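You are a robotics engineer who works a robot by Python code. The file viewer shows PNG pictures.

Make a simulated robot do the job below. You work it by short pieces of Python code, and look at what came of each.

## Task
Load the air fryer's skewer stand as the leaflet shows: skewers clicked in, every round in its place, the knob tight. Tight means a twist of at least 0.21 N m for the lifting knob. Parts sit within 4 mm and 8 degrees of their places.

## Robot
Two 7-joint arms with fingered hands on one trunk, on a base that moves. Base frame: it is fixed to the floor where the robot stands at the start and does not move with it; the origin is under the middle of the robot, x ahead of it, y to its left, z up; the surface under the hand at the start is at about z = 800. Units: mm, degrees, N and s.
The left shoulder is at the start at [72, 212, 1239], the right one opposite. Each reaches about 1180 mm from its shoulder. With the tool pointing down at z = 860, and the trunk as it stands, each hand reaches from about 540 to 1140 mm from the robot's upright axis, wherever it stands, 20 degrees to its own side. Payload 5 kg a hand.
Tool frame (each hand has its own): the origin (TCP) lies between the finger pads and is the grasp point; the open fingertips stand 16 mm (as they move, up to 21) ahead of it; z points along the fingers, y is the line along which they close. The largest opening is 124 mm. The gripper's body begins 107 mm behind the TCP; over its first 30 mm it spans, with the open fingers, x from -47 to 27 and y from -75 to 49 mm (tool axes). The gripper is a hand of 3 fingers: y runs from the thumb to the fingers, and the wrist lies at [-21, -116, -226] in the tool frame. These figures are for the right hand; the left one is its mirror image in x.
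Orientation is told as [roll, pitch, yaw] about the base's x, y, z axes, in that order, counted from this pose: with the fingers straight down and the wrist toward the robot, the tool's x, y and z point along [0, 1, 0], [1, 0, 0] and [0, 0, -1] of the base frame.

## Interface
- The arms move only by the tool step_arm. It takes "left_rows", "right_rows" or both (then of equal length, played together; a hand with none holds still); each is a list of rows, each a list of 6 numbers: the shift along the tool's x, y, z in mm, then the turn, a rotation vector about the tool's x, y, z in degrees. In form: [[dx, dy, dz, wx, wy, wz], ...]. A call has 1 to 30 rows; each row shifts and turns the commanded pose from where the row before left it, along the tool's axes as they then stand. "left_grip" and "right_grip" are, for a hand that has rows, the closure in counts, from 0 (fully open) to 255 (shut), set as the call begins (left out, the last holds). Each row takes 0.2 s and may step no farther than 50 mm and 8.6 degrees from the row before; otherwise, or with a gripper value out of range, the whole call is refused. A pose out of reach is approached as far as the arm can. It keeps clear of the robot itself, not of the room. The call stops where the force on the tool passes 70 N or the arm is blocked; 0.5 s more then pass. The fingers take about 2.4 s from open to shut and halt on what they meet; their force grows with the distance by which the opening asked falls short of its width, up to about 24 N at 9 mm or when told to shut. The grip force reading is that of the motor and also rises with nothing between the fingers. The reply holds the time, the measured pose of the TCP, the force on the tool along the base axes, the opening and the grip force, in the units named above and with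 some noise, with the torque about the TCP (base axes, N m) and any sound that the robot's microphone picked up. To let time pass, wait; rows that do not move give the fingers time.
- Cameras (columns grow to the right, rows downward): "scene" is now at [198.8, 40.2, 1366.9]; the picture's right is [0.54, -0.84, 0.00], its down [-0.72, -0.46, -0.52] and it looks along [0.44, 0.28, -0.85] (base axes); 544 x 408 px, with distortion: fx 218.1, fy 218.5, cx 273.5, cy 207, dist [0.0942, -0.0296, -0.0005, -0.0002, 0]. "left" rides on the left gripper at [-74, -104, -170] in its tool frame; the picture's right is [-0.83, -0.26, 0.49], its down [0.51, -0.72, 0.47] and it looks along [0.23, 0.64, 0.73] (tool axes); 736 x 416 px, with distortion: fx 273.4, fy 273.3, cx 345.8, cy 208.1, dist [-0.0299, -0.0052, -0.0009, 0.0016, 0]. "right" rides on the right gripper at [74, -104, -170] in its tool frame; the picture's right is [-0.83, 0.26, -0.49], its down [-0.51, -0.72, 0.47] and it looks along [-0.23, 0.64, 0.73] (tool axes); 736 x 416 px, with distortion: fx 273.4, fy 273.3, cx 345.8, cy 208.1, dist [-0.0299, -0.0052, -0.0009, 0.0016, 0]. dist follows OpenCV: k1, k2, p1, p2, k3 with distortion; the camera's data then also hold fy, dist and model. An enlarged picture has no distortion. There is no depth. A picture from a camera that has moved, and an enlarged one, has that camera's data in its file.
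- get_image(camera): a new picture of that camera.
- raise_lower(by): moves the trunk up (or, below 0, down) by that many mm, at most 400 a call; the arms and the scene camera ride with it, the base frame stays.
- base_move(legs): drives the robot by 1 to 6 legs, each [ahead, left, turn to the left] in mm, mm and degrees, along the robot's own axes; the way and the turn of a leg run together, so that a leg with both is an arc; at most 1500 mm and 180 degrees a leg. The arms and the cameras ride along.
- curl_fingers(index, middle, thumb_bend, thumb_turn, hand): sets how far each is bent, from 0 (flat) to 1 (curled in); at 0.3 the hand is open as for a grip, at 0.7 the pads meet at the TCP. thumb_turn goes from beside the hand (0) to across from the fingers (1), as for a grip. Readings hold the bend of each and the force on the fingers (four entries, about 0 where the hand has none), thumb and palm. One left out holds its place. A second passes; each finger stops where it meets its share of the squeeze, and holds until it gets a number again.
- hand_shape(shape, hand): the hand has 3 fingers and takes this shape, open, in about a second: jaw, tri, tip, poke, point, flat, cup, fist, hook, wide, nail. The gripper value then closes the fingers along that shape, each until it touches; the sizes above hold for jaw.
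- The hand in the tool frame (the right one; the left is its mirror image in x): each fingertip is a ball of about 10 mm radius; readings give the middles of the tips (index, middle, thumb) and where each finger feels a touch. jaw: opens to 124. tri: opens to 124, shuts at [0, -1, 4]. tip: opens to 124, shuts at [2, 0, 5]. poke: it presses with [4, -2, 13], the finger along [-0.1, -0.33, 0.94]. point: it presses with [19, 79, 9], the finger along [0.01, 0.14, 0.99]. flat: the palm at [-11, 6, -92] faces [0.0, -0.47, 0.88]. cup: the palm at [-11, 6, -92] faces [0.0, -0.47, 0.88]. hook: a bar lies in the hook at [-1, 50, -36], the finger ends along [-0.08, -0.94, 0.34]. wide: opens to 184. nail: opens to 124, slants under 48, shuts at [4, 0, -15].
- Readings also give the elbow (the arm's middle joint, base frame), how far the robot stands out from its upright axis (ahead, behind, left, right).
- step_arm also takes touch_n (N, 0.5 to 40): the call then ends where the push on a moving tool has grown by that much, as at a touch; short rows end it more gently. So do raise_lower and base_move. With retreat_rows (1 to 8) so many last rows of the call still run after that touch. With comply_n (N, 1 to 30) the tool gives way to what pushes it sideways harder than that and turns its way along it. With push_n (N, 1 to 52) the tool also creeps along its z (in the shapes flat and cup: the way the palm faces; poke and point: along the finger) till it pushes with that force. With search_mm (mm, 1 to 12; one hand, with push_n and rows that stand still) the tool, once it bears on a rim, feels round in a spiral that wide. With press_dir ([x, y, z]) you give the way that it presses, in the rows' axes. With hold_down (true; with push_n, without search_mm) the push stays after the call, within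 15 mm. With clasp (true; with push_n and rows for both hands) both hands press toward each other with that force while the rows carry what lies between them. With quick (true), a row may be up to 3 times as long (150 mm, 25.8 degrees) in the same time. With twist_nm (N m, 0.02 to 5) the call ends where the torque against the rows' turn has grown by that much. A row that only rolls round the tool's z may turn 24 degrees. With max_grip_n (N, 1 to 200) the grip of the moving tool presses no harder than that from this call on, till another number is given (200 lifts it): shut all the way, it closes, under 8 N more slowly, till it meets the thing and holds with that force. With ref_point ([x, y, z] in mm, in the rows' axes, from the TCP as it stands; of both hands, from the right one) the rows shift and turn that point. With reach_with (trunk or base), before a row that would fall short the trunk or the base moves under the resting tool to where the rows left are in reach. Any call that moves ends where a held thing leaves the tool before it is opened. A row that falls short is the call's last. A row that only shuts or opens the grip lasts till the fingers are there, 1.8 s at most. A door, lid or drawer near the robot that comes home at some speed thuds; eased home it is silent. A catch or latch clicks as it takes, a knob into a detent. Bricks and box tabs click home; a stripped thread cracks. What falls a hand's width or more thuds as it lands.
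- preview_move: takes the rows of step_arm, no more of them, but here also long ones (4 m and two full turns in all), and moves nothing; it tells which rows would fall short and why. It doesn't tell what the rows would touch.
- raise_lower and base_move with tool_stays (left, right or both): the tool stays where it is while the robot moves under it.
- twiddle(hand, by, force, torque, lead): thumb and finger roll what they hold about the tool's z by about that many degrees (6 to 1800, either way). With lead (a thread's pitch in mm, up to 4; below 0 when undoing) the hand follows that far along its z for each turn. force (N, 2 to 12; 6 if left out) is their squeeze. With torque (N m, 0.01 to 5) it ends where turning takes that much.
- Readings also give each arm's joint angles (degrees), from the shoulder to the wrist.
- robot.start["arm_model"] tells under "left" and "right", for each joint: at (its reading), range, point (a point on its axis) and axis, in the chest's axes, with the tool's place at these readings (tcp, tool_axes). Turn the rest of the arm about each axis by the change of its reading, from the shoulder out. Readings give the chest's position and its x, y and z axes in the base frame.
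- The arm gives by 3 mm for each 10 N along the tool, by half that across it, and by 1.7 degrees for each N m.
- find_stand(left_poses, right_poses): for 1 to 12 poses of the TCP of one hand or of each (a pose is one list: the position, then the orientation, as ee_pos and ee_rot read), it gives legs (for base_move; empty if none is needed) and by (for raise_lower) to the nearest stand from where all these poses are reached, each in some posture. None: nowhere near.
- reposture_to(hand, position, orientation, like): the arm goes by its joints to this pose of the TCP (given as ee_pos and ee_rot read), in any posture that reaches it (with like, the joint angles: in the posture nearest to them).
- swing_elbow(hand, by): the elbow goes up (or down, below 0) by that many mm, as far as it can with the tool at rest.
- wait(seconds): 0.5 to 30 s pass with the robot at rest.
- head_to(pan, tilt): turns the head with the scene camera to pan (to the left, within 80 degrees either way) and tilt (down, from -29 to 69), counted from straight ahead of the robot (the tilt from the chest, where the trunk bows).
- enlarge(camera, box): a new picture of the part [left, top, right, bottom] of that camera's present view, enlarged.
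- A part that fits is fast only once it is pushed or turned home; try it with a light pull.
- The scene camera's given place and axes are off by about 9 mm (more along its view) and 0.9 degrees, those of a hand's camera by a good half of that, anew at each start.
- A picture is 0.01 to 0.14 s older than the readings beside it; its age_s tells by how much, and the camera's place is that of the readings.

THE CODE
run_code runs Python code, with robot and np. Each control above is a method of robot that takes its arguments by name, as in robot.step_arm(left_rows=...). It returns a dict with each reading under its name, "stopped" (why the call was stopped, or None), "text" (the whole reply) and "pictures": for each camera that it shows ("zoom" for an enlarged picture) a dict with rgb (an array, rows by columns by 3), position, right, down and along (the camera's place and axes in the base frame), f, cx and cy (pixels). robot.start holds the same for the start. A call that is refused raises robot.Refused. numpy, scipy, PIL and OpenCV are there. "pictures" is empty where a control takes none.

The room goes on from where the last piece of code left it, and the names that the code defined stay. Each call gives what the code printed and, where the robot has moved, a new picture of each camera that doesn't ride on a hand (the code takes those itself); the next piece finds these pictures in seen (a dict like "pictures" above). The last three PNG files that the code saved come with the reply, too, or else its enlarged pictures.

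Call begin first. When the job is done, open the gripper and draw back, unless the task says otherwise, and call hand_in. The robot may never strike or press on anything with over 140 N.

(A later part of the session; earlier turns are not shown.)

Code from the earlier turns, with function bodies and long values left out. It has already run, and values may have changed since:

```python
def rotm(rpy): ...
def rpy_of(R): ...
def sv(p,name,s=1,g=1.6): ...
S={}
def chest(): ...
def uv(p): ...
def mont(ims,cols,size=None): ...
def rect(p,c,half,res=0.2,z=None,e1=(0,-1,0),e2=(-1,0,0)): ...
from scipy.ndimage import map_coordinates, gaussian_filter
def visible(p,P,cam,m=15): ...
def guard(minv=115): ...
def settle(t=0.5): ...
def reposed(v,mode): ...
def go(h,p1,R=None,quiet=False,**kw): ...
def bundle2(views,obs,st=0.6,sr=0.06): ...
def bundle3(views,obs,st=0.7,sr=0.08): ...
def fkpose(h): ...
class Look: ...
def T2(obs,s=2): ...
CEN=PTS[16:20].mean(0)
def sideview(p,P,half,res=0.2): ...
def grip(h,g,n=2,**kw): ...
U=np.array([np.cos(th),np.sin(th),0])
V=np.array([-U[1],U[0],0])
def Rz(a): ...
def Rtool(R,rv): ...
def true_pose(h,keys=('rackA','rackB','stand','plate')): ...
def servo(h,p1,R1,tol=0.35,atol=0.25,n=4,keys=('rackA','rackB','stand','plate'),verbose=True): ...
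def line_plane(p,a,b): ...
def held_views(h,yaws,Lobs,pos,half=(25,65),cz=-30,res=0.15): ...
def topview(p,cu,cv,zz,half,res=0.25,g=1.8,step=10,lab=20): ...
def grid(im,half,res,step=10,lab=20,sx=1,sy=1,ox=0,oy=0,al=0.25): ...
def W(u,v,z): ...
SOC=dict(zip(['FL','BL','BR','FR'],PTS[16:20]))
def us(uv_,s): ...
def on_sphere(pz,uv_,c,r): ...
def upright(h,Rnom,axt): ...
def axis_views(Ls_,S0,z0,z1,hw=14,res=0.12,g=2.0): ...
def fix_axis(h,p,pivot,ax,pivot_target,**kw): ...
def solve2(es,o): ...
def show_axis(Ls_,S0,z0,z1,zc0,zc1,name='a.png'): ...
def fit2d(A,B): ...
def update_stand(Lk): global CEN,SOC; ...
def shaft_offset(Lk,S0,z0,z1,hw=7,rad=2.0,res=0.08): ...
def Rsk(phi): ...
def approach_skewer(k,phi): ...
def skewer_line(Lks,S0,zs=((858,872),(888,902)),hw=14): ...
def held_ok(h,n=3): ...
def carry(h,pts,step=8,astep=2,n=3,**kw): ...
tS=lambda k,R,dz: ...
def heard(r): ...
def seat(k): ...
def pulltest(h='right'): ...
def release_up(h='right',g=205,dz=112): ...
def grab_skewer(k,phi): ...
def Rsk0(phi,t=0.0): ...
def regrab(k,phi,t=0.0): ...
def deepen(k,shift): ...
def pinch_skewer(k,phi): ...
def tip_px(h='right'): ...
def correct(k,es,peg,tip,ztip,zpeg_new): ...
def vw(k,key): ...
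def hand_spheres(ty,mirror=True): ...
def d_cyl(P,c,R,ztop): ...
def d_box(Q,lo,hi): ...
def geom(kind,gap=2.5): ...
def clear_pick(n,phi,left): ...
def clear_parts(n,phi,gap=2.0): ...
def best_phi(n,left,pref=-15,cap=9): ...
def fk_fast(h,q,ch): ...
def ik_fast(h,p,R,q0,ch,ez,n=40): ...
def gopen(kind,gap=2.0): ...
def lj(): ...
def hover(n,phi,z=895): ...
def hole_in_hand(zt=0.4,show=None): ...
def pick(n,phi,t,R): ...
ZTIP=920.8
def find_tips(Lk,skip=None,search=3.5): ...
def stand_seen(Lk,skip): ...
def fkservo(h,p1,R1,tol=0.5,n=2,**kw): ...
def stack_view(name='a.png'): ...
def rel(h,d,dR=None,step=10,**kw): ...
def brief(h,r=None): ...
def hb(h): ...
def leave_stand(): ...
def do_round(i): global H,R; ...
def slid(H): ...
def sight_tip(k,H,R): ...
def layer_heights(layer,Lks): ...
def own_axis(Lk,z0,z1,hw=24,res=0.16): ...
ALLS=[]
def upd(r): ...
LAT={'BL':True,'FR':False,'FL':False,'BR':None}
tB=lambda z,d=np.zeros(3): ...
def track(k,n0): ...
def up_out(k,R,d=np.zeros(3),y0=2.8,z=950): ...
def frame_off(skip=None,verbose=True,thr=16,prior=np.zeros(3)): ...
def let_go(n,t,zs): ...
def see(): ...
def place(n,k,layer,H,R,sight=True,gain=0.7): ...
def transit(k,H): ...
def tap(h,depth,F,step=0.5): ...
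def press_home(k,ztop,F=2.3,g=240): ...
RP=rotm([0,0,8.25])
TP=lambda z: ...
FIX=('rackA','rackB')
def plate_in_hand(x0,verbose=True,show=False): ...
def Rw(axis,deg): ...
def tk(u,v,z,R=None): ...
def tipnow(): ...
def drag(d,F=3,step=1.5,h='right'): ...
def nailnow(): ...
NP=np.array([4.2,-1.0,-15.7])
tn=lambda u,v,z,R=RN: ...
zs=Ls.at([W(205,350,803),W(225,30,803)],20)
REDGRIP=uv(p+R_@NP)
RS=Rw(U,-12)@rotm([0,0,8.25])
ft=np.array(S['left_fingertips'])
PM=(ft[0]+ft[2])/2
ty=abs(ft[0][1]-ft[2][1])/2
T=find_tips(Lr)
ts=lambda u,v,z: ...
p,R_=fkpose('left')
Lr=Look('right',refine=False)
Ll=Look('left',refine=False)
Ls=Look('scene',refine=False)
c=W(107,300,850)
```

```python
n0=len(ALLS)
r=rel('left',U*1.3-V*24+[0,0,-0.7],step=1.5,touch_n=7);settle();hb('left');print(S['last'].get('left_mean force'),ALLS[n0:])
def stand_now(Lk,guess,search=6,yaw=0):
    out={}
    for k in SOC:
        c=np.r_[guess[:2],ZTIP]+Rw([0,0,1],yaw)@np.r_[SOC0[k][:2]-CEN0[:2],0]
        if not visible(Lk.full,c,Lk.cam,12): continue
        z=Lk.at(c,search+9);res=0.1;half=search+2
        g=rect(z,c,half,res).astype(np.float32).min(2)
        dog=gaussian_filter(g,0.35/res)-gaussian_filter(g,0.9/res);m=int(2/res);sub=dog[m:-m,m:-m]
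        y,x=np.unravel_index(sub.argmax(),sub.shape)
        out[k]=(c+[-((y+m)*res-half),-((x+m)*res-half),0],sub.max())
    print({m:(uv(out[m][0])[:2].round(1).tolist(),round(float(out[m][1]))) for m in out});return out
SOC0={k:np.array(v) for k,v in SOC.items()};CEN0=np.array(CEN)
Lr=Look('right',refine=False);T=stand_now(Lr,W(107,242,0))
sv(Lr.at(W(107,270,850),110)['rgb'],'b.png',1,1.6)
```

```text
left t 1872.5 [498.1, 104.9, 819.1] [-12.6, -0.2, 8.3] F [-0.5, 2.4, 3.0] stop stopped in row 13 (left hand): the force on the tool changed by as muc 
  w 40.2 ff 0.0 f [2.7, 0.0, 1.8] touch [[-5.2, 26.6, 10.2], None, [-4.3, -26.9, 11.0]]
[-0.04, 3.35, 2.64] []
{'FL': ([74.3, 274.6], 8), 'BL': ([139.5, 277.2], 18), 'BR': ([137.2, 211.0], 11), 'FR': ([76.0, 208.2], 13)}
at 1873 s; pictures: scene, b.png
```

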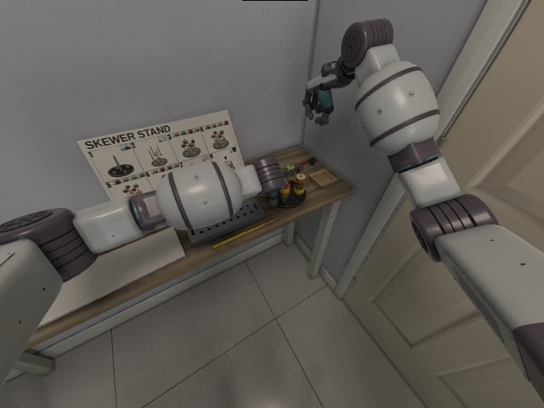

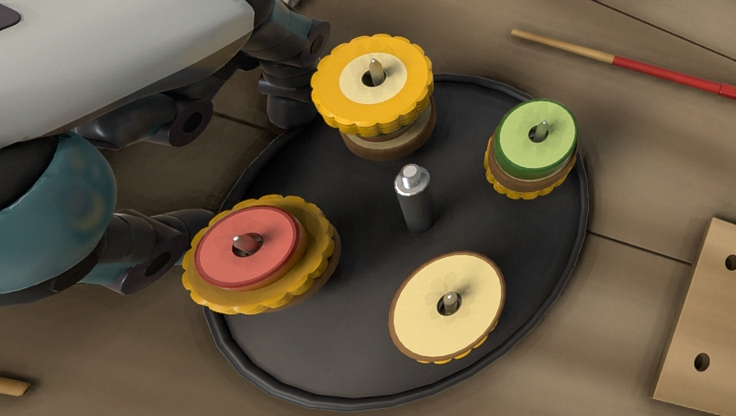

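```python
p,R_=fkpose('left');print(uv(p+R_@PM))
def stand_top(Lk,cu,cv,name='a.png',half=(85,85)):
    z=Lk.at(W(cu,cv,905),70);sv(topview(z,cu,cv,904.6,half,0.2,g=1.4,step=5,lab=20),name,g=1)
stand_top(Lr,107,250)
Ll=Look('left',refine=False);sv(Ll.at(p+R_@PM,55)['rgb'],'b.png',1.3,2)
```

```text
[106.84 332.97  16.53]
at 1873 s; pictures: a.png, b.png
```

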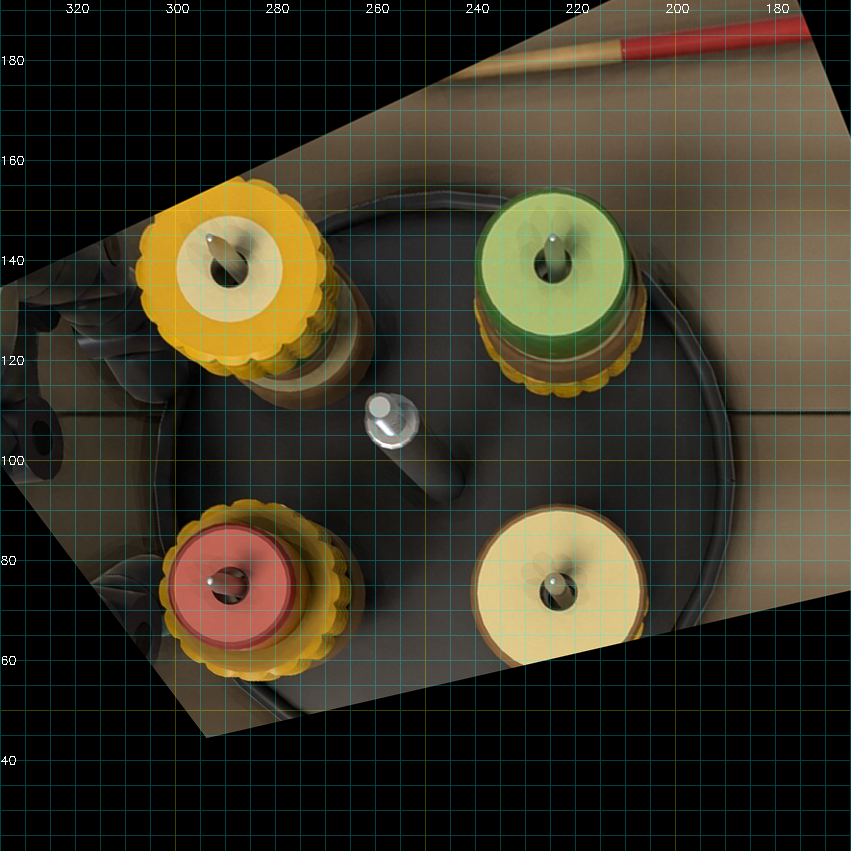

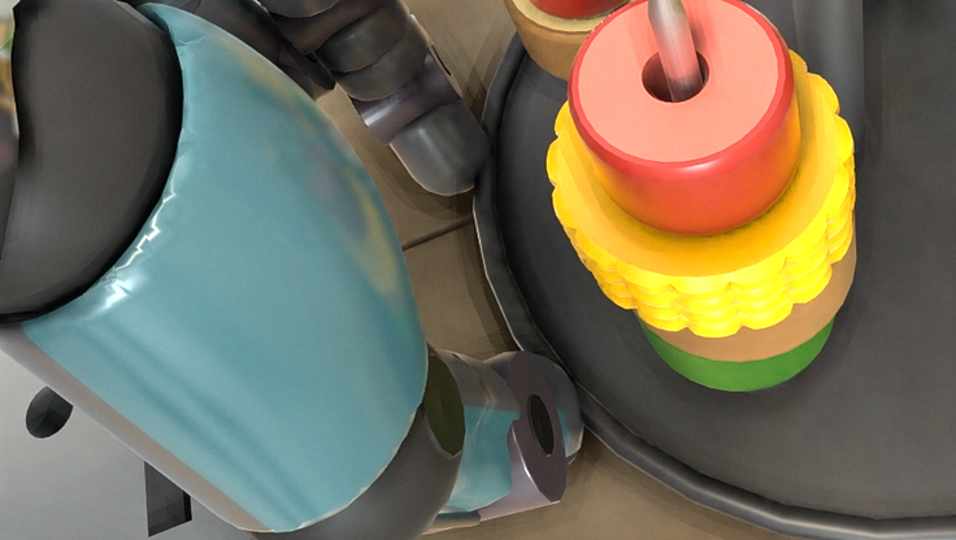

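```python
rel('left',V*8,step=2,quiet=True)
r=rel('left',[0,0,-7],step=0.6,touch_n=2);settle();hb('left');p,R_=fkpose('left');print(uv(p+R_@PM),S['last'].get('left_mean force'))
r=rel('left',-V*18,step=1.2,touch_n=9);settle();hb('left');print(S['last'].get('left_mean force'),ALLS[n0:])
p,R_=fkpose('left');print(uv(p+R_@PM))
Lr=Look('right',refine=False);stand_top(Lr,107,245)
```

```text
left t 1875.5 [496.1, 110.5, 816.2] [-12.6, -0.1, 8.3] F [0.3, -0.3, 0.0] stop stopped in row 4 (left hand): the force on the tool changed by as much 
  w 39.5 ff 0.1 f [0.0, 0.0, 0.2] touch None
[107.61 339.89  14.79] [0.13, -0.16, -0.08]
  left t 1879.6 [497.6, 98.4, 816.3] [-12.5, -0.1, 8.2] F [-0.9, 3.2, 1.9] stop stopped in row 15 (left hand): the force on the tool changed by as muc 
  w 37.2 ff 0.1 f [2.0, 0.1, 4.7] touch [[-6.5, 25.8, 9.8], None, [-1.7, -29.4, 12.5]]
[-1.16, 2.99, 3.09] []
[108.25 327.12  15.65]
at 1880 s; pictures: scene, a.png
```

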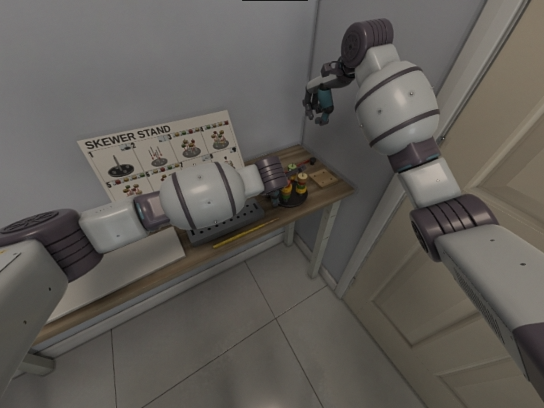

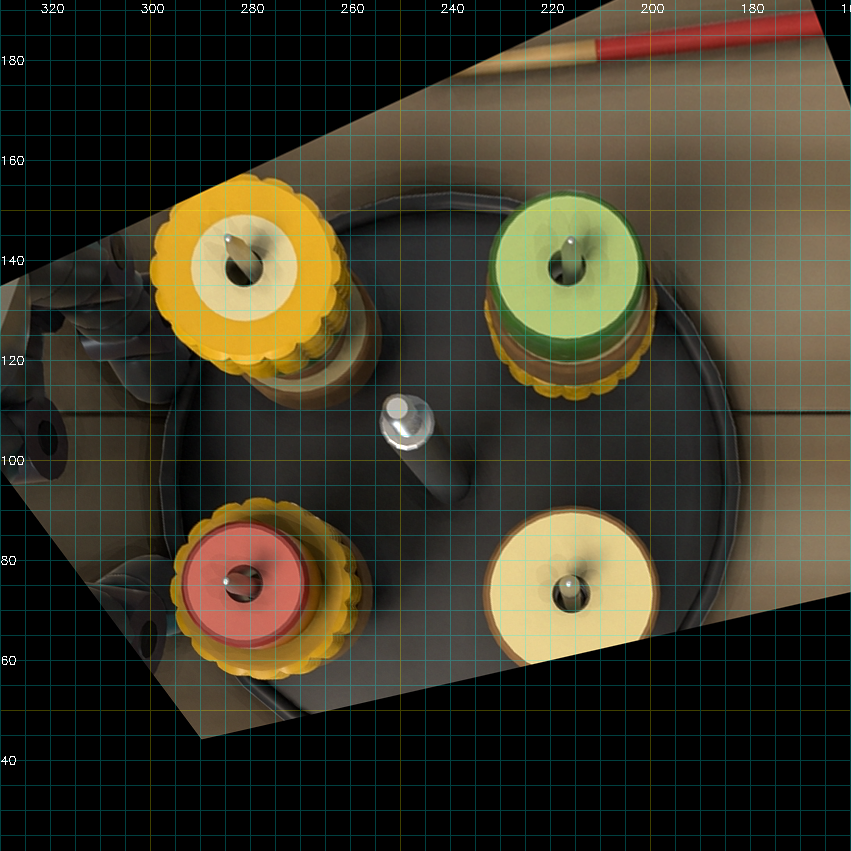

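```python
rel('left',V*12,step=2,quiet=True);settle()
r=rel('left',[0,0,-7],step=0.6,touch_n=3.5);settle();hb('left');p,R_=fkpose('left');print(uv(p+R_@PM),S['last'].get('left_mean force'))
r=rel('left',-V*20-U*0.8,step=1.2,touch_n=10);settle();hb('left');print(S['last'].get('left_mean force'),ALLS[n0:])
p,R_=fkpose('left');print(uv(p+R_@PM))
Lr=Look('right',refine=False);stand_top(Lr,107,240)
```

```text
left t 1883.8 [496.3, 108.4, 817.0] [-12.6, 0.2, 8.4] F [-0.2, 0.7, 1.2] stop stopped in row 5 (left hand): the force on the tool changed by as much 
  w 38.0 ff 0.1 f [0.0, 0.0, 2.1] touch [None, None, [8.1, -33.8, 15.4]]
[107.21 337.87  15.12] [0.16, 0.17, 1.07]
  left t 1888.2 [500.0, 91.6, 820.4] [-12.0, -0.1, 8.4] F [-1.6, 7.0, 6.6] stop  
  w 35.5 ff 1.3 f [3.8, 0.0, 5.9] touch [[-3.9, 25.5, 13.2], None, [-0.9, -24.6, 10.4]]
[-0.65, 6.19, 6.52] []
[109.66 320.58  18.99]
at 1889 s; pictures: scene, a.png
```

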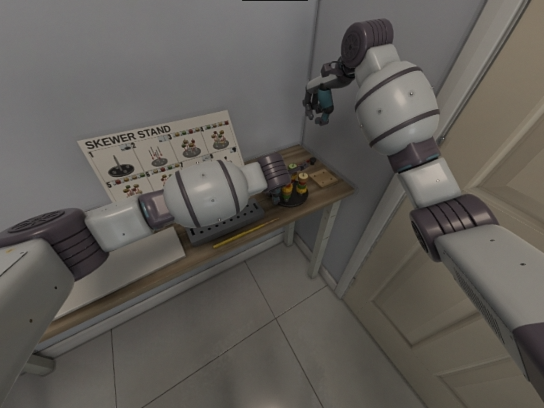

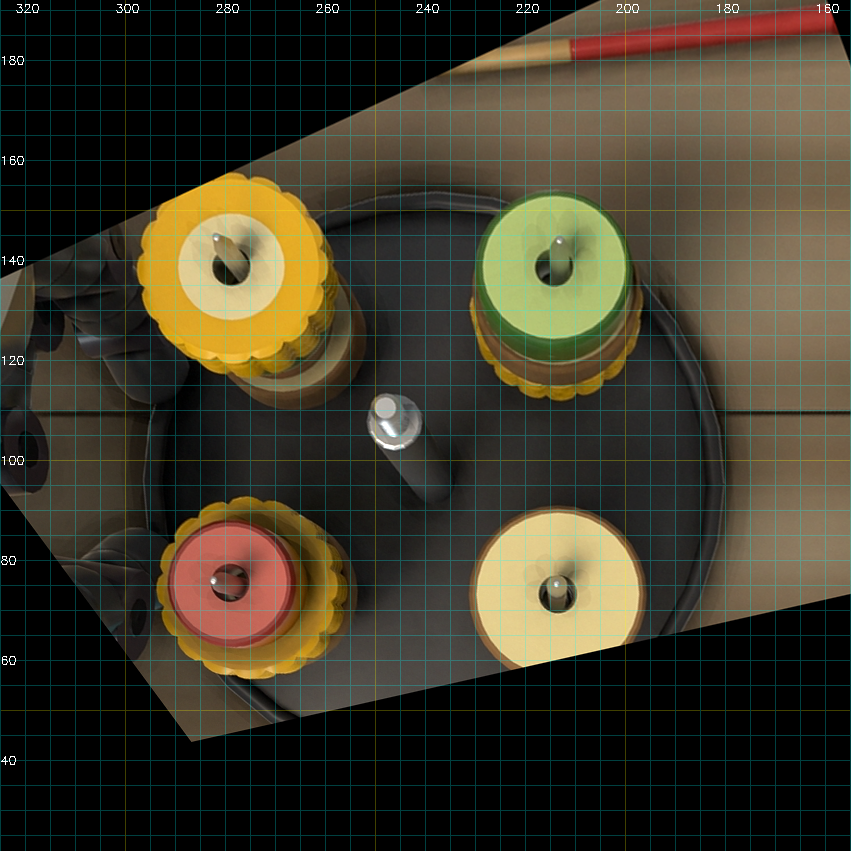

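```python
rel('left',V*18,step=2,quiet=True);rel('left',V*6+[0,0,45],step=6,quiet=True)
upd(robot.hand_shape(shape='poke',hand='left'));settle();print(S['left_fingertips'])
TL=np.array(S['left_fingertips'][0])
def tl():
    p,R_=fkpose('left');return uv(p+R_@TL)
p,R_=fkpose('left');r=rel('left',W(107.5,341,820)-(p+R_@TL),step=5,touch_n=3,quiet=True);settle()
r=rel('left',[0,0,-13],step=0.7,touch_n=3);settle();hb('left');print(tl(),S['last'].get('left_mean force'))
r=rel('left',-V*22+[0,0,-0.5],step=1.2,touch_n=8);settle();hb('left');print(tl(),S['last'].get('left_mean force'),ALLS[n0:])
Lr=Look('right',refine=False);stand_top(Lr,107,235)
```

```text
[[-4.1, 0.4, 3.6], [12.6, -4.7, -57.0], [-8.8, -5.3, -47.9]]
  left t 1901.8 [495.4, 114.5, 812.6] [-12.1, 0.0, 8.3] F [-0.4, -0.1, 0.0] stop stopped in row 17 (left hand): the force on the tool changed by as muc 
  w 0.0 ff 0.0 f [0.0, 0.0, 0.1] touch None
[109.17 341.22  12.8 ] [-0.29, 0.09, 0.22]
  left t 1906.6 [497.9, 98.1, 814.4] [-12.1, 0.0, 8.3] F [-1.8, 0.2, 2.7] stop stopped in row 19 (left hand): the force on the tool changed by as muc 
  w 0.0 ff 0.1 f [2.9, 0.0, 0.0] touch [[-0.7, 5.1, 11.7], None, None]
[110.23 323.97  12.31] [-0.19, 0.13, 2.36] [(1894.7, 'heard: pop', [494.6, 114.7, 862.7])]
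at 1907 s; pictures: scene, a.png
```

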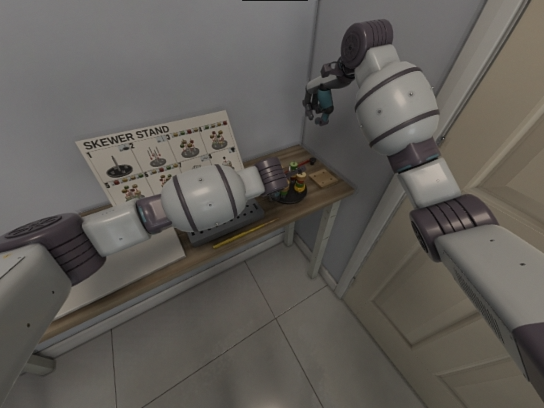

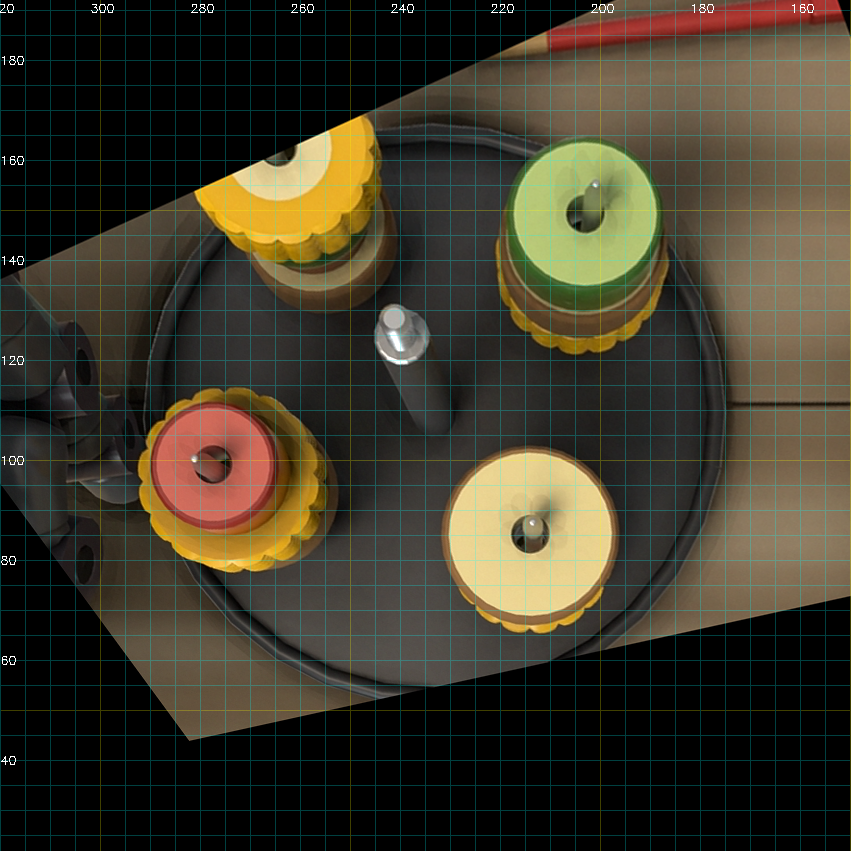

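```python
rel('left',V*18+[0,0,3],step=3,quiet=True);rel('left',V*10+[0,0,40],step=6,quiet=True);settle()
Lr=Look('right',refine=False);Ll=Look('left',refine=False);Ls=Look('scene',refine=False)
z=Lr.at(W(124,240,880),105);sv(topview(z,124,240,904.6,(85,85),0.2,g=1.4,step=5,lab=20),'a.png',g=1)
sv(mont([Ll.at(W(124,240,865),90)['rgb'],Ls.at(W(124,240,865),90)['rgb']],2),'b.png',1,1.6);print(ALLS[n0:])
```

```text
[(1894.7, 'heard: pop', [494.6, 114.7, 862.7])]
at 1911 s; pictures: scene, a.png, b.png
```

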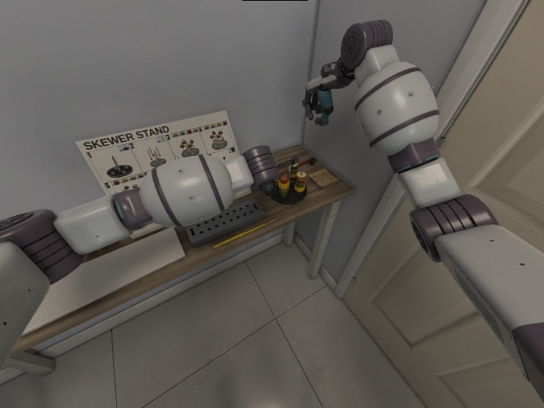

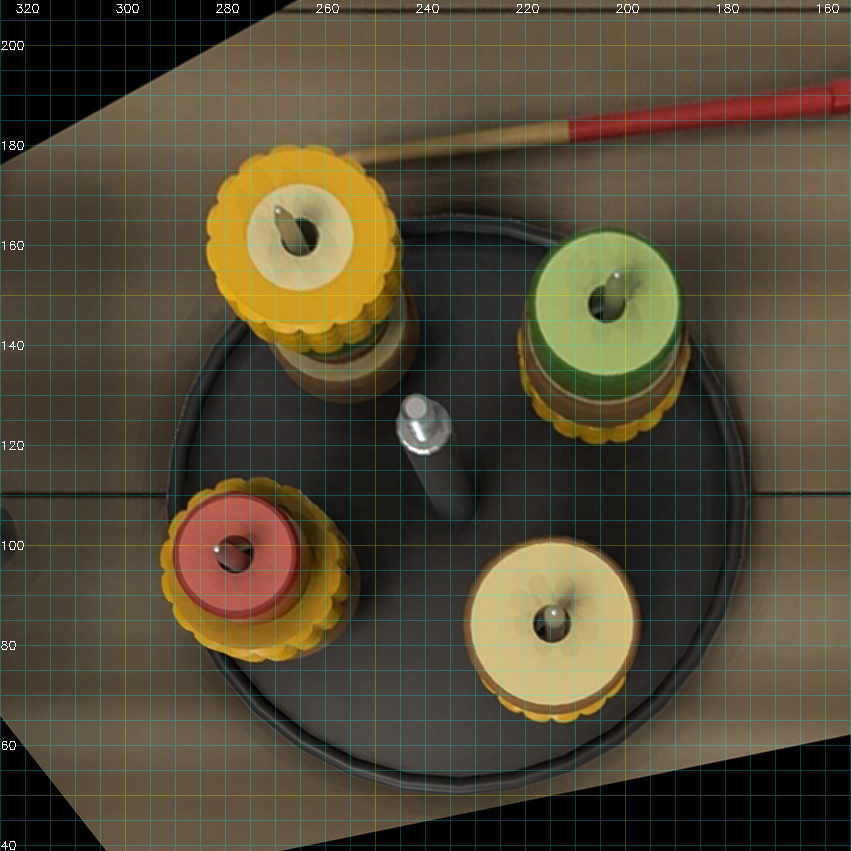

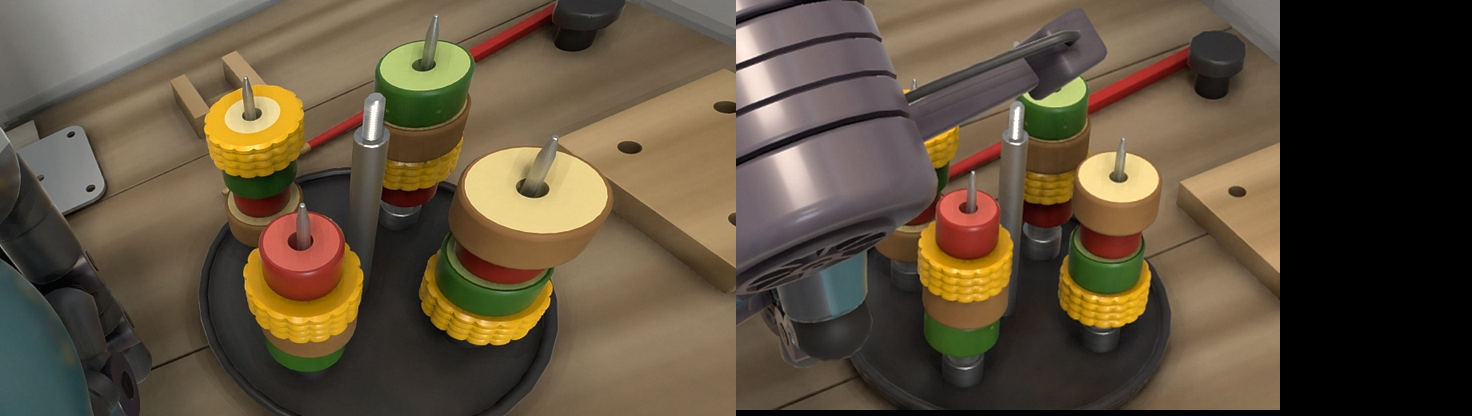

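```python
LAT['FL']=None;LAT['BL']=None;n0=len(ALLS)
p,R_=fkpose('left');r=rel('left',W(124,334,822)-(p+R_@TL),step=5,touch_n=3,quiet=True);settle();print(tl())
r=rel('left',[0,0,-14],step=0.7,touch_n=3);settle();hb('left');print(tl(),S['last'].get('left_mean force'))
r=rel('left',-V*20+[0,0,-0.3],step=1.2,touch_n=9);settle();hb('left');print(tl(),S['last'].get('left_mean force'),ALLS[n0:])
Lr=Look('right',refine=False);z=Lr.at(W(124,230,880),105);sv(topview(z,124,230,904.6,(85,85),0.25,g=1.4,step=5,lab=20),'a.png',g=1)
```

```text
[124.8  335.41  23.94]
  left t 1918.4 [512.3, 110.7, 815.2] [-12.0, 0.0, 8.3] F [-0.7, 0.2, -0.6] stop stopped in row 20 (left hand): the force on the tool changed by as muc 
  w 0.0 ff 0.1 f [0.0, 0.0, 0.0] touch None
[124.7  334.08  13.26] [0.0, 0.07, -0.17]
  left t 1922.6 [513.8, 93.4, 813.4] [-12.0, 0.0, 8.4] F [-0.4, 6.1, 2.3] stop  
  w 0.0 ff 0.1 f [5.9, 0.0, 0.0] touch [[-10.3, -0.7, 8.1], None, None]
[124.55 317.08  13.25] [-0.65, 5.1, 1.74] []
at 1923 s; pictures: scene, a.png
```

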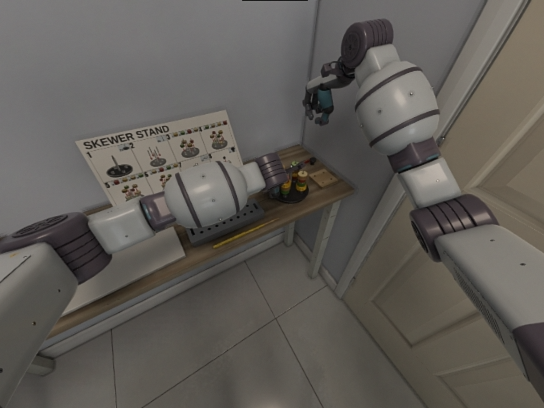

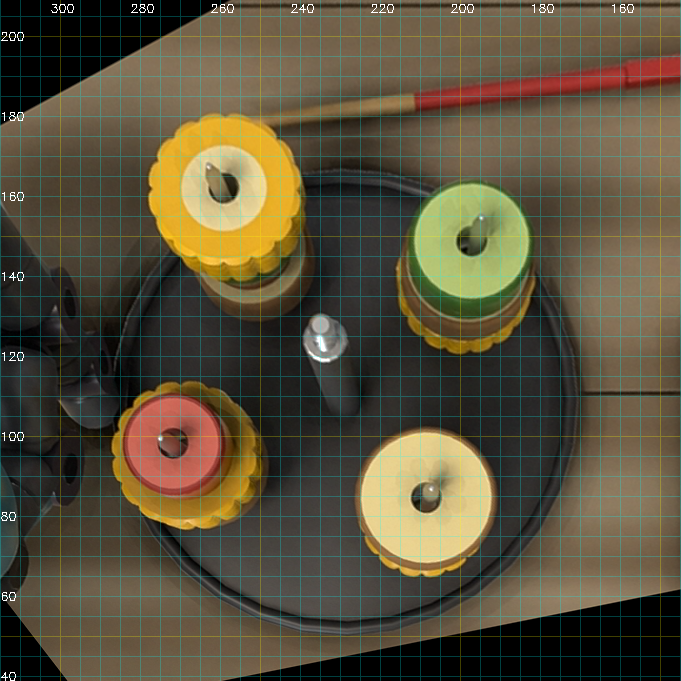

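```python
r=rel('left',-V*16,step=1.3,touch_n=6);settle();print(tl(),S['last'].get('left_mean force'),ALLS[n0:])
Lr=Look('right',refine=False);z=Lr.at(W(124,218,880),105);i0=topview(z,124,210,904.6,(85,85),0.25,g=1.4,step=5,lab=20)
if not r['stopped']:
    r=rel('left',-V*min(16,tl()[1]-286),step=1.3,touch_n=6);settle();print(tl(),S['last'].get('left_mean force'),ALLS[n0:])
Lr=Look('right',refine=False);z=Lr.at(W(124,200,880),105);i1=topview(z,124,200,904.6,(85,85),0.25,g=1.4,step=5,lab=20)
sv(np.hstack([i0,i1]),'a.png',g=1)
```

```text
left t 1926.1 [516.0, 78.3, 813.8] [-12.0, -0.1, 8.5] F [-0.2, 7.5, 3.4] stop  
[124.91 298.53  13.46] [-1.02, 6.17, 3.47] []
  left t 1929.1 [518.5, 65.9, 813.5] [-12.0, 0.0, 8.4] F [-2.3, 5.9, 3.1] stop  
[124.14 286.55  12.47] [-1.87, 6.45, 4.04] []
at 1930 s; pictures: scene, a.png
```

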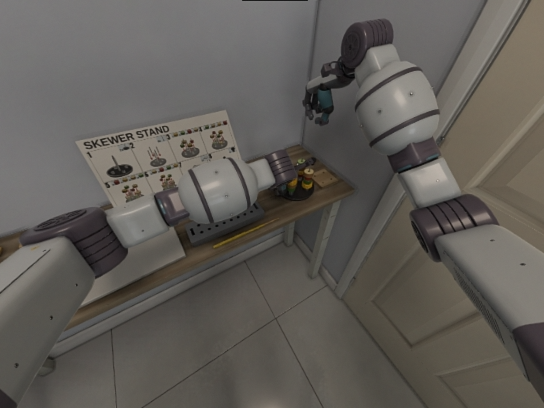

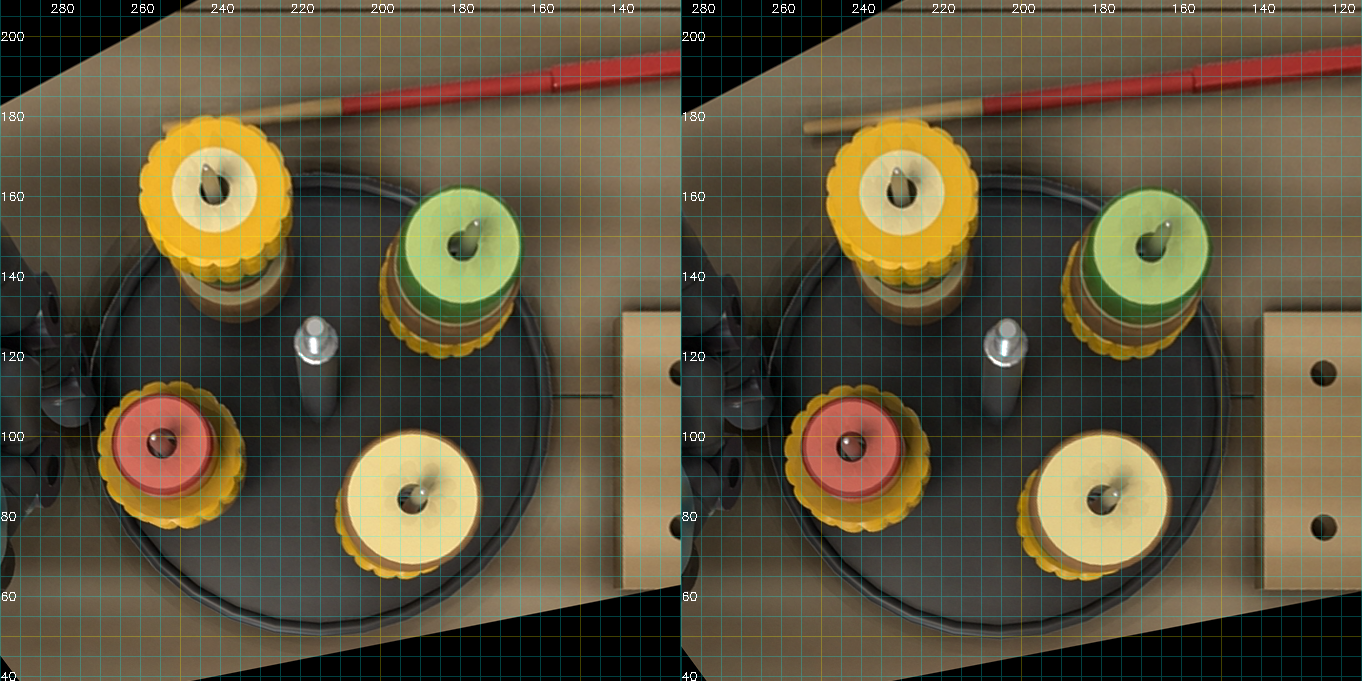

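```python
rel('left',V*25+[0,0,3],step=3,quiet=True);rel('left',V*25+[0,0,150],step=12,quiet=True)
go('left',W(0,480,980),rotm([0,0,8.25-20]),step=15,quiet=True)
RLO=Rtool(rotm([0,0,8.25-40]),[-35,0,0]);go('left',W(-20,520,950),RLO,step=12,astep=5,quiet=True);lj()
go('right',W(120,220,1060),RP,step=15,quiet=True);guard(150)
upd(robot.hand_shape(shape='point',hand='right'));settle();print(S['right_fingertips'],S['right_bend'])
upd(robot.curl_fingers(index=0.12,hand='right'));settle();print(S['right_fingertips'],S['right_bend'],ALLS[n0:])
p,R_=fkpose('right')
Ll=Look('left',keys=FIX);Ls=Look('scene',keys=FIX);Lr=Look('right',refine=False)
c=p+R_@[10,40,-50]
sv(mont([Ll.at(c,110)['rgb'],Ls.at(c,110)['rgb'],Lr.full['rgb'],Ll.full['rgb']],2),'a.png',1,1.5)
```

```text
joints [84.7, 56.8, -85.5, 142.8, -9.6, -71.8, 83.5] elbow [ -52. 1102.  286.]
[[19.1, 78.4, 0.3], [-13.7, -8.7, -68.5], [22.9, 38.2, -32.5]] [0.28, 1.0, 1.0, 0.86]
[[13.5, 103.0, -14.0], [-13.7, -8.7, -68.5], [22.9, 38.2, -32.5]] [0.11, 1.0, 1.0, 0.86] []
at 1946 s; pictures: scene, a.png
```

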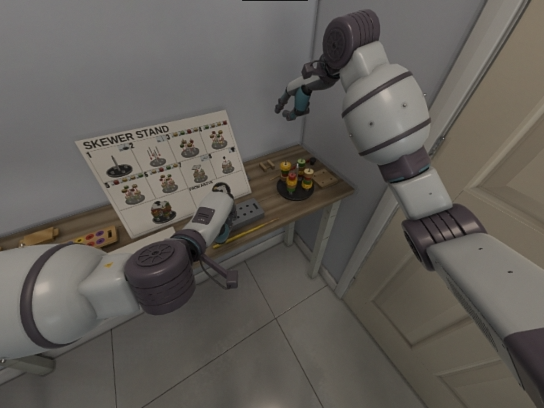

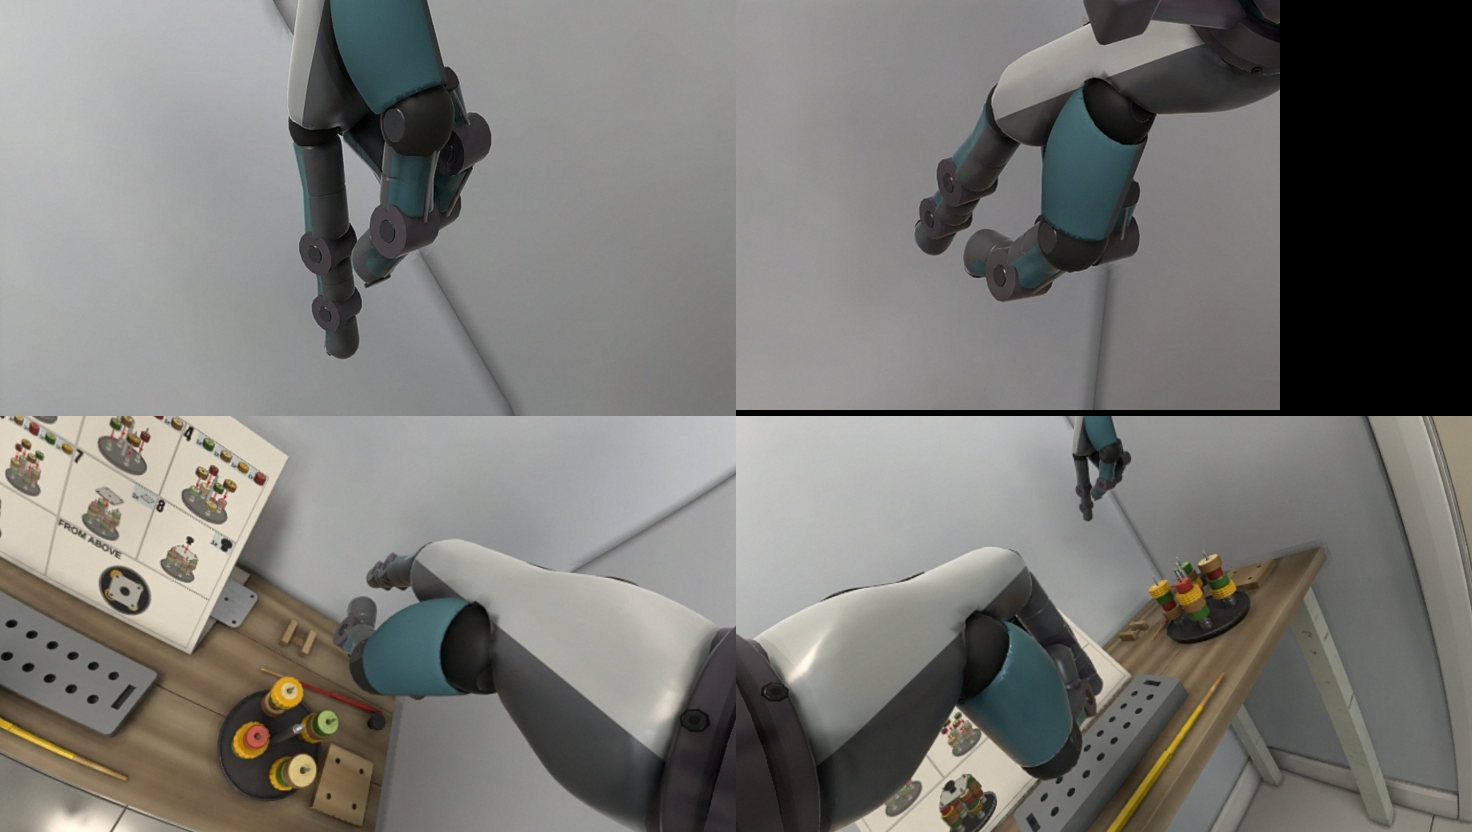

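```python
upd(robot.hand_shape(shape='poke',hand='right'));upd(robot.curl_fingers(index=0.12,hand='right'));settle();print(S['right_fingertips'],S['right_bend'])
TIP=np.array(S['right_fingertips'][0])
def Rd(phi,lean=12): return Rtool(rotm([0,0,8.25+phi]),[lean,0,0])
RK=Rd(9);print('z along U',RK[:,2]@U, 'thumb knuckle above tip',(RK@(np.array([10,-12,-30])-TIP))[2])
r=go('right',tk(280,300,1000),RK,step=15,astep=5,quiet=True);guard(140)
r=go('right',tk(296,335,900),RK,step=8,quiet=True,touch_n=4)
r=go('right',tk(297,348,835),RK,step=4,quiet=True,touch_n=3);settle();print(tipnow(),uv(S['right_elbow']),ALLS[n0:])
Ll=Look('left',keys=FIX);Ls=Look('scene',refine=False);Lr=Look('right',refine=False)
c=W(220,320,860)
sv(mont([Ll.at(c,130)['rgb'],Ls.at(c,150)['rgb'],Lr.full['rgb']],2),'a.png',1,1.5)
```

```text
[[9.2, 46.9, 8.6], [-12.9, -3.9, -57.3], [11.0, -1.4, -48.5]] [0.41, 0.93, 1.0, 0.97]
z along U -0.20535195289412206 thumb knuckle above tip 50.002495977490916
[295.41 350.27  37.42] [-242.09  283.07  225.  ] []
at 1961 s; pictures: scene, a.png
```

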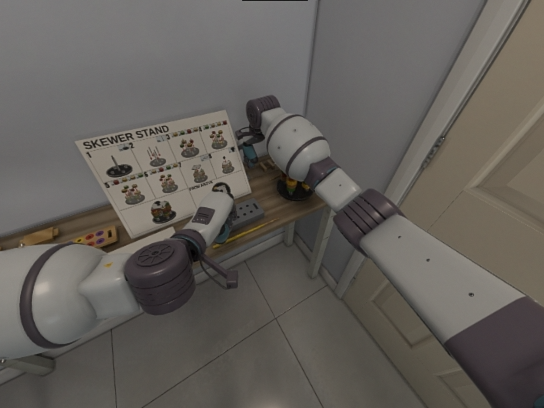

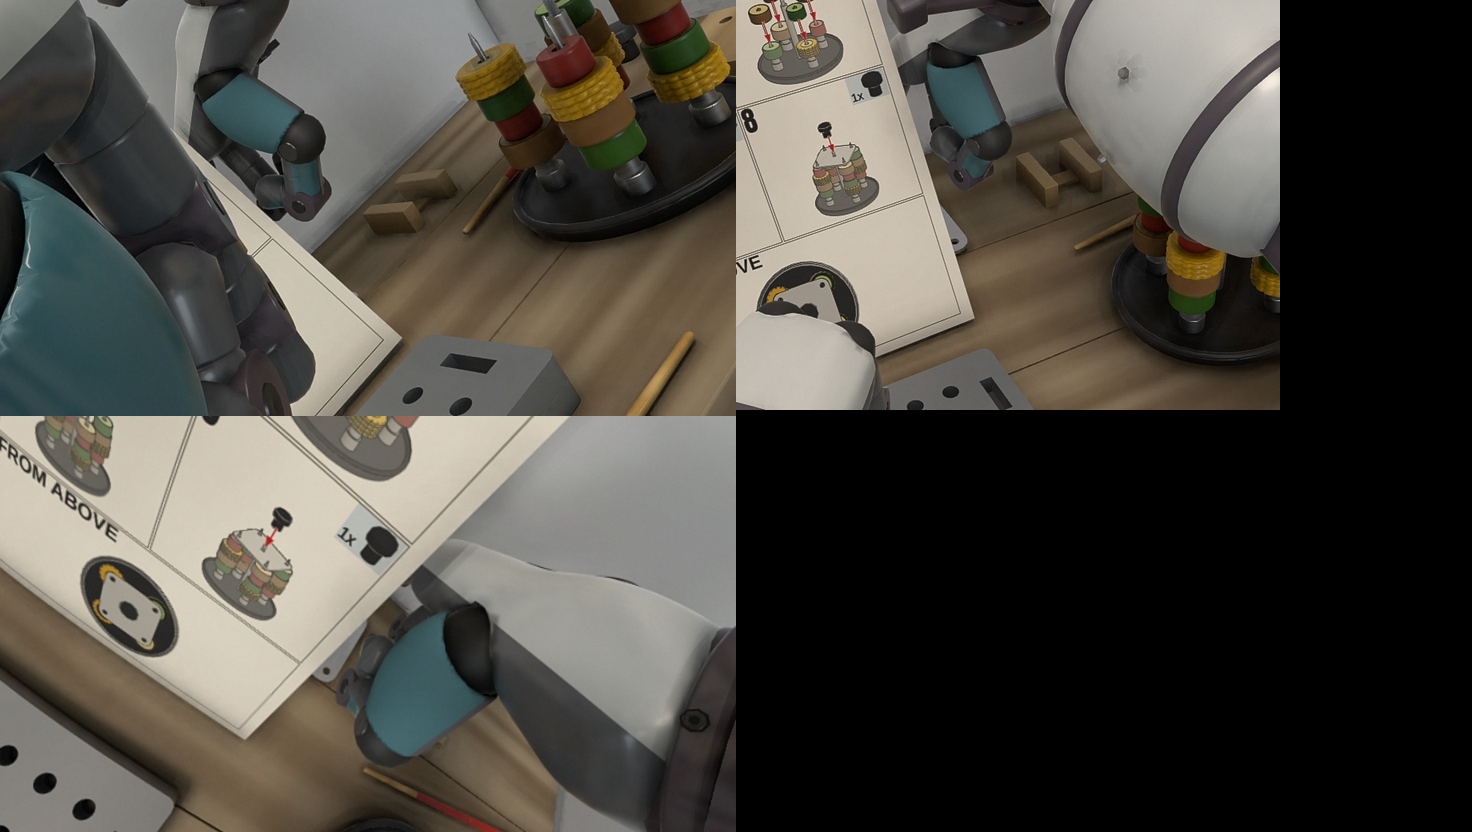

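```python
settle();print(S['right_fingertips'],S['right_bend'],S['right_finger forces']);print(S['last']['text'][-900:])
```

```text
[[12.7, 102.0, -12.8], [-12.9, -3.9, -57.3], [11.0, -1.4, -48.5]] [0.13, 0.93, 1.0, 0.97] [0.0, 0.0, 0.1, 0.2, 0.1, 0.0]
angles: [84.7, 56.8, -85.4, 142.7, -9.4, -71.8, 83.5]
left_elbow: [229.7, 844.4, 1084.9]
right_ee_pos: [642.0, 126.0, 852.9]
right_ee_rot: [-0.1, 12.2, 17.2]
right_wrist_force: [0.7, -0.2, 0.5]
right_mean force: [0.08, 0.11, 0.32]
right_wrist_torque: [0.01, -0.01, 0.02]
right_grip_width: 93.2
right_finger_force: 0.1
right_shape: fingers
right_bend: [0.13, 0.93, 1.0, 0.97]
right_finger forces: [0.0, 0.0, 0.1, 0.2, 0.1, 0.0]
right_fingertips: [[12.7, 102.0, -12.8], [-12.9, -3.9, -57.3], [11.0, -1.4, -48.5]]
right_joint angles: [87.0, 5.1, -41.5, 56.2, 40.0, -78.8, -3.5]
right_elbow: [158.0, 3.8, 1023.5]
trunk travel left (down, up): [-434.0, 130.0]
robot x, y, heading: [-254.1, 373.1, -17.2]
stands out: [1019.0, 260.0, 670.0, 325.0]
chest position: [-201.2, 356.8, 1249.2]
chest axes: [[0.8497, -0.2631, -0.4569], [0.2957, 0.9553, 0.0], [0.4365, -0.1351, 0.8895]]
head pan, tilt: [-5.1, 46.9]
at 1961 s; pictures: scene
```

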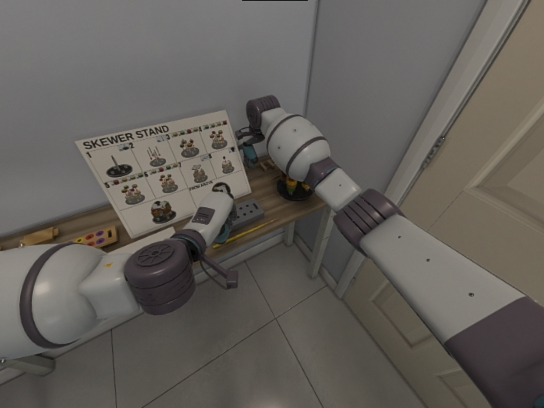

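```python
TIP=np.array(S['right_fingertips'][0]);print(tipnow())
r=rel('right',-V*14,step=3,quiet=True,touch_n=3)
p,R_=fkpose('right');r=rel('right',W(297,348,828)-(p+R_@TIP),step=4,quiet=True,touch_n=3);settle();print(tipnow())
r=rel('right',[0,0,-20],step=0.8,touch_n=2.5);settle();print(tipnow(),S['last'].get('right_mean force'));hb('right');print(S['right_finger forces'])
i1=Look('scene',refine=False).at(W(270,330,803),50)['rgb'];j1=Look('right',refine=False).at(W(275,340,803),60)['rgb']
r=drag(-V*15,F=2.5,step=1.2);settle();print(S['last'].get('right_mean force'),S['right_fingertips'][0])
Lr=Look('right',refine=False);Ls=Look('scene',refine=False)
sv(mont([j1,i1,Lr.at(W(275,340,803),60)['rgb'],Ls.at(W(270,330,803),50)['rgb']],2),'b.png',1,1.8)
```

```text
[352.53 362.82  46.7 ]
[296.04 347.84  28.75]
  right t 1971.5 [590.0, 102.9, 821.1] [0.0, 11.7, 17.1] F [0.1, -0.4, -0.2] stop stopped in row 22 (right hand): the force on the tool changed by as mu 
[296.87 348.62  14.77] [-0.1, -0.36, 0.33]
  w 95.1 ff 0.5 f [0.2, 0.0, 0.1] touch None
[0.2, 0.0, 0.0, 0.1, 0.1, 0.0]
  drag [297.4 333.7  10.8] F [-0.4, 0.0, 2.9] 2.7 [[17.8, 106.1, -8.4], None, None] 
[0.68, 0.22, 2.68] [10.3, 98.9, -11.5]
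at 1976 s; pictures: scene, b.png
```

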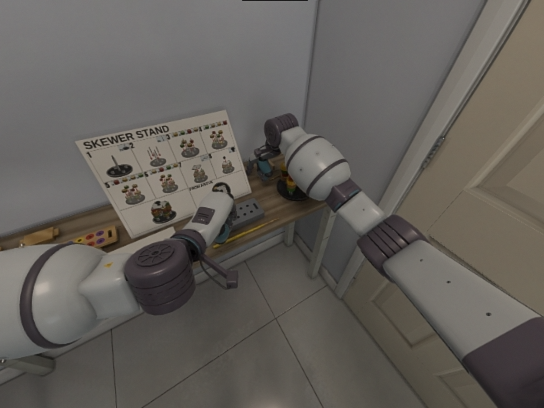

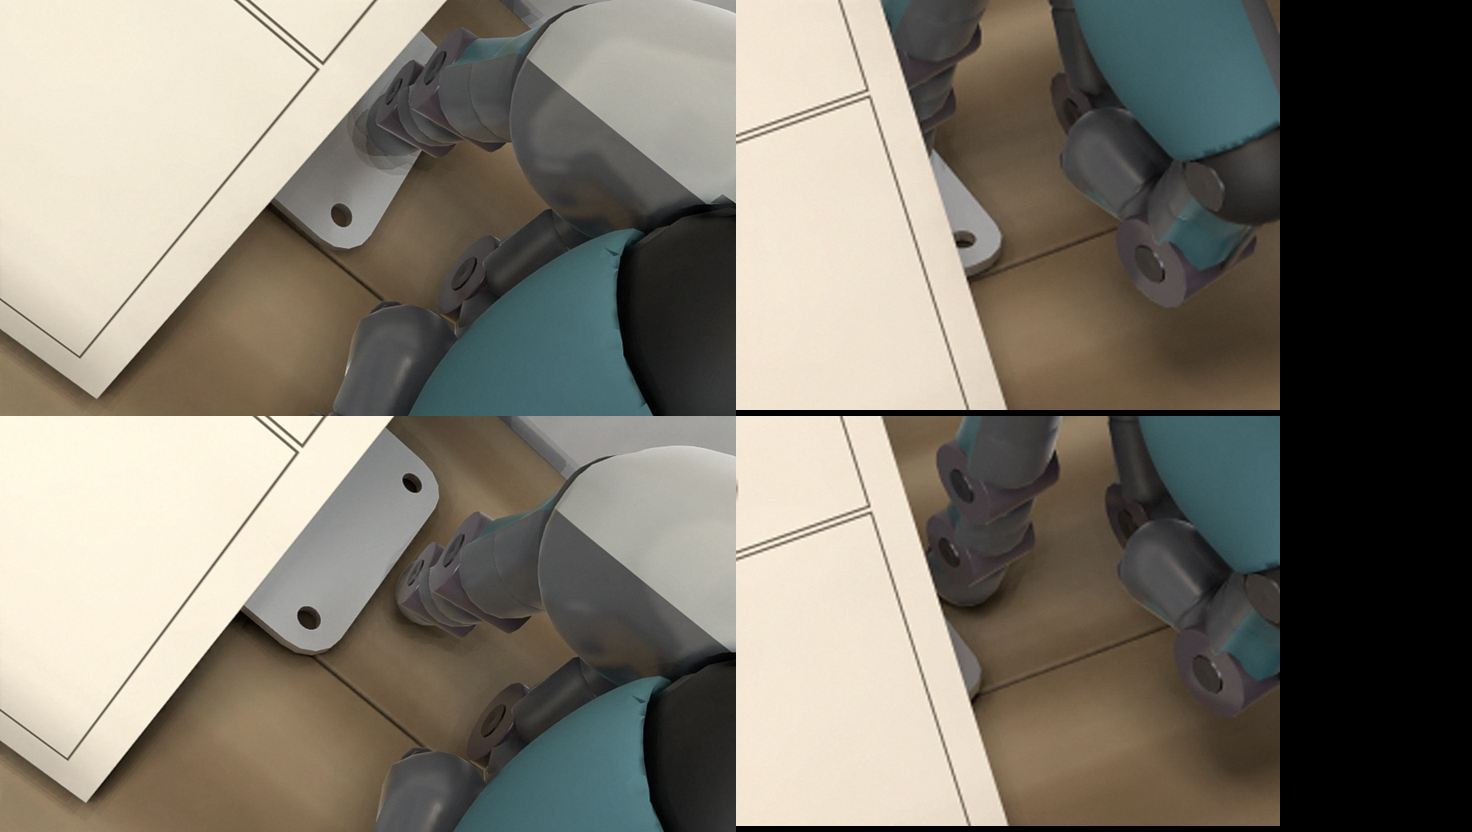

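```python
p,R_=fkpose('right');c=p+R_@np.array(S['right_fingertips'][0]);print(uv(c),S['last'].get('right_touch'),S['right_bend'])
go('left',W(-20,440,930),Rtool(rotm([0,0,8.25-10]),[-40,0,0]),step=12,astep=5,quiet=True);settle();lj()
Ll=Look('left',keys=FIX);Ls=Look('scene',refine=False);Lr=Look('right',refine=False)
sv(mont([Ll.full['rgb'],Ll.at(c,35)['rgb'],Lr.at(c,25)['rgb'],Ls.at(c,25)['rgb']],2),'b.png',1,1.8)
print(S['last'].get('right_touch'),S['last'].get('right_mean force'))
```

```text
[294.69 332.28  10.82] [[9.0, 101.4, -2.8], None, None] [0.13, 0.93, 1.0, 0.97]
  joints [79.0, 27.9, -84.3, 128.7, -24.3, -112.6, 84.4] elbow [-45. 891. 172.]
[[7.0, 104.1, -4.8], None, None] [-0.25, 0.55, 1.91]
at 1978 s; pictures: scene, b.png
```

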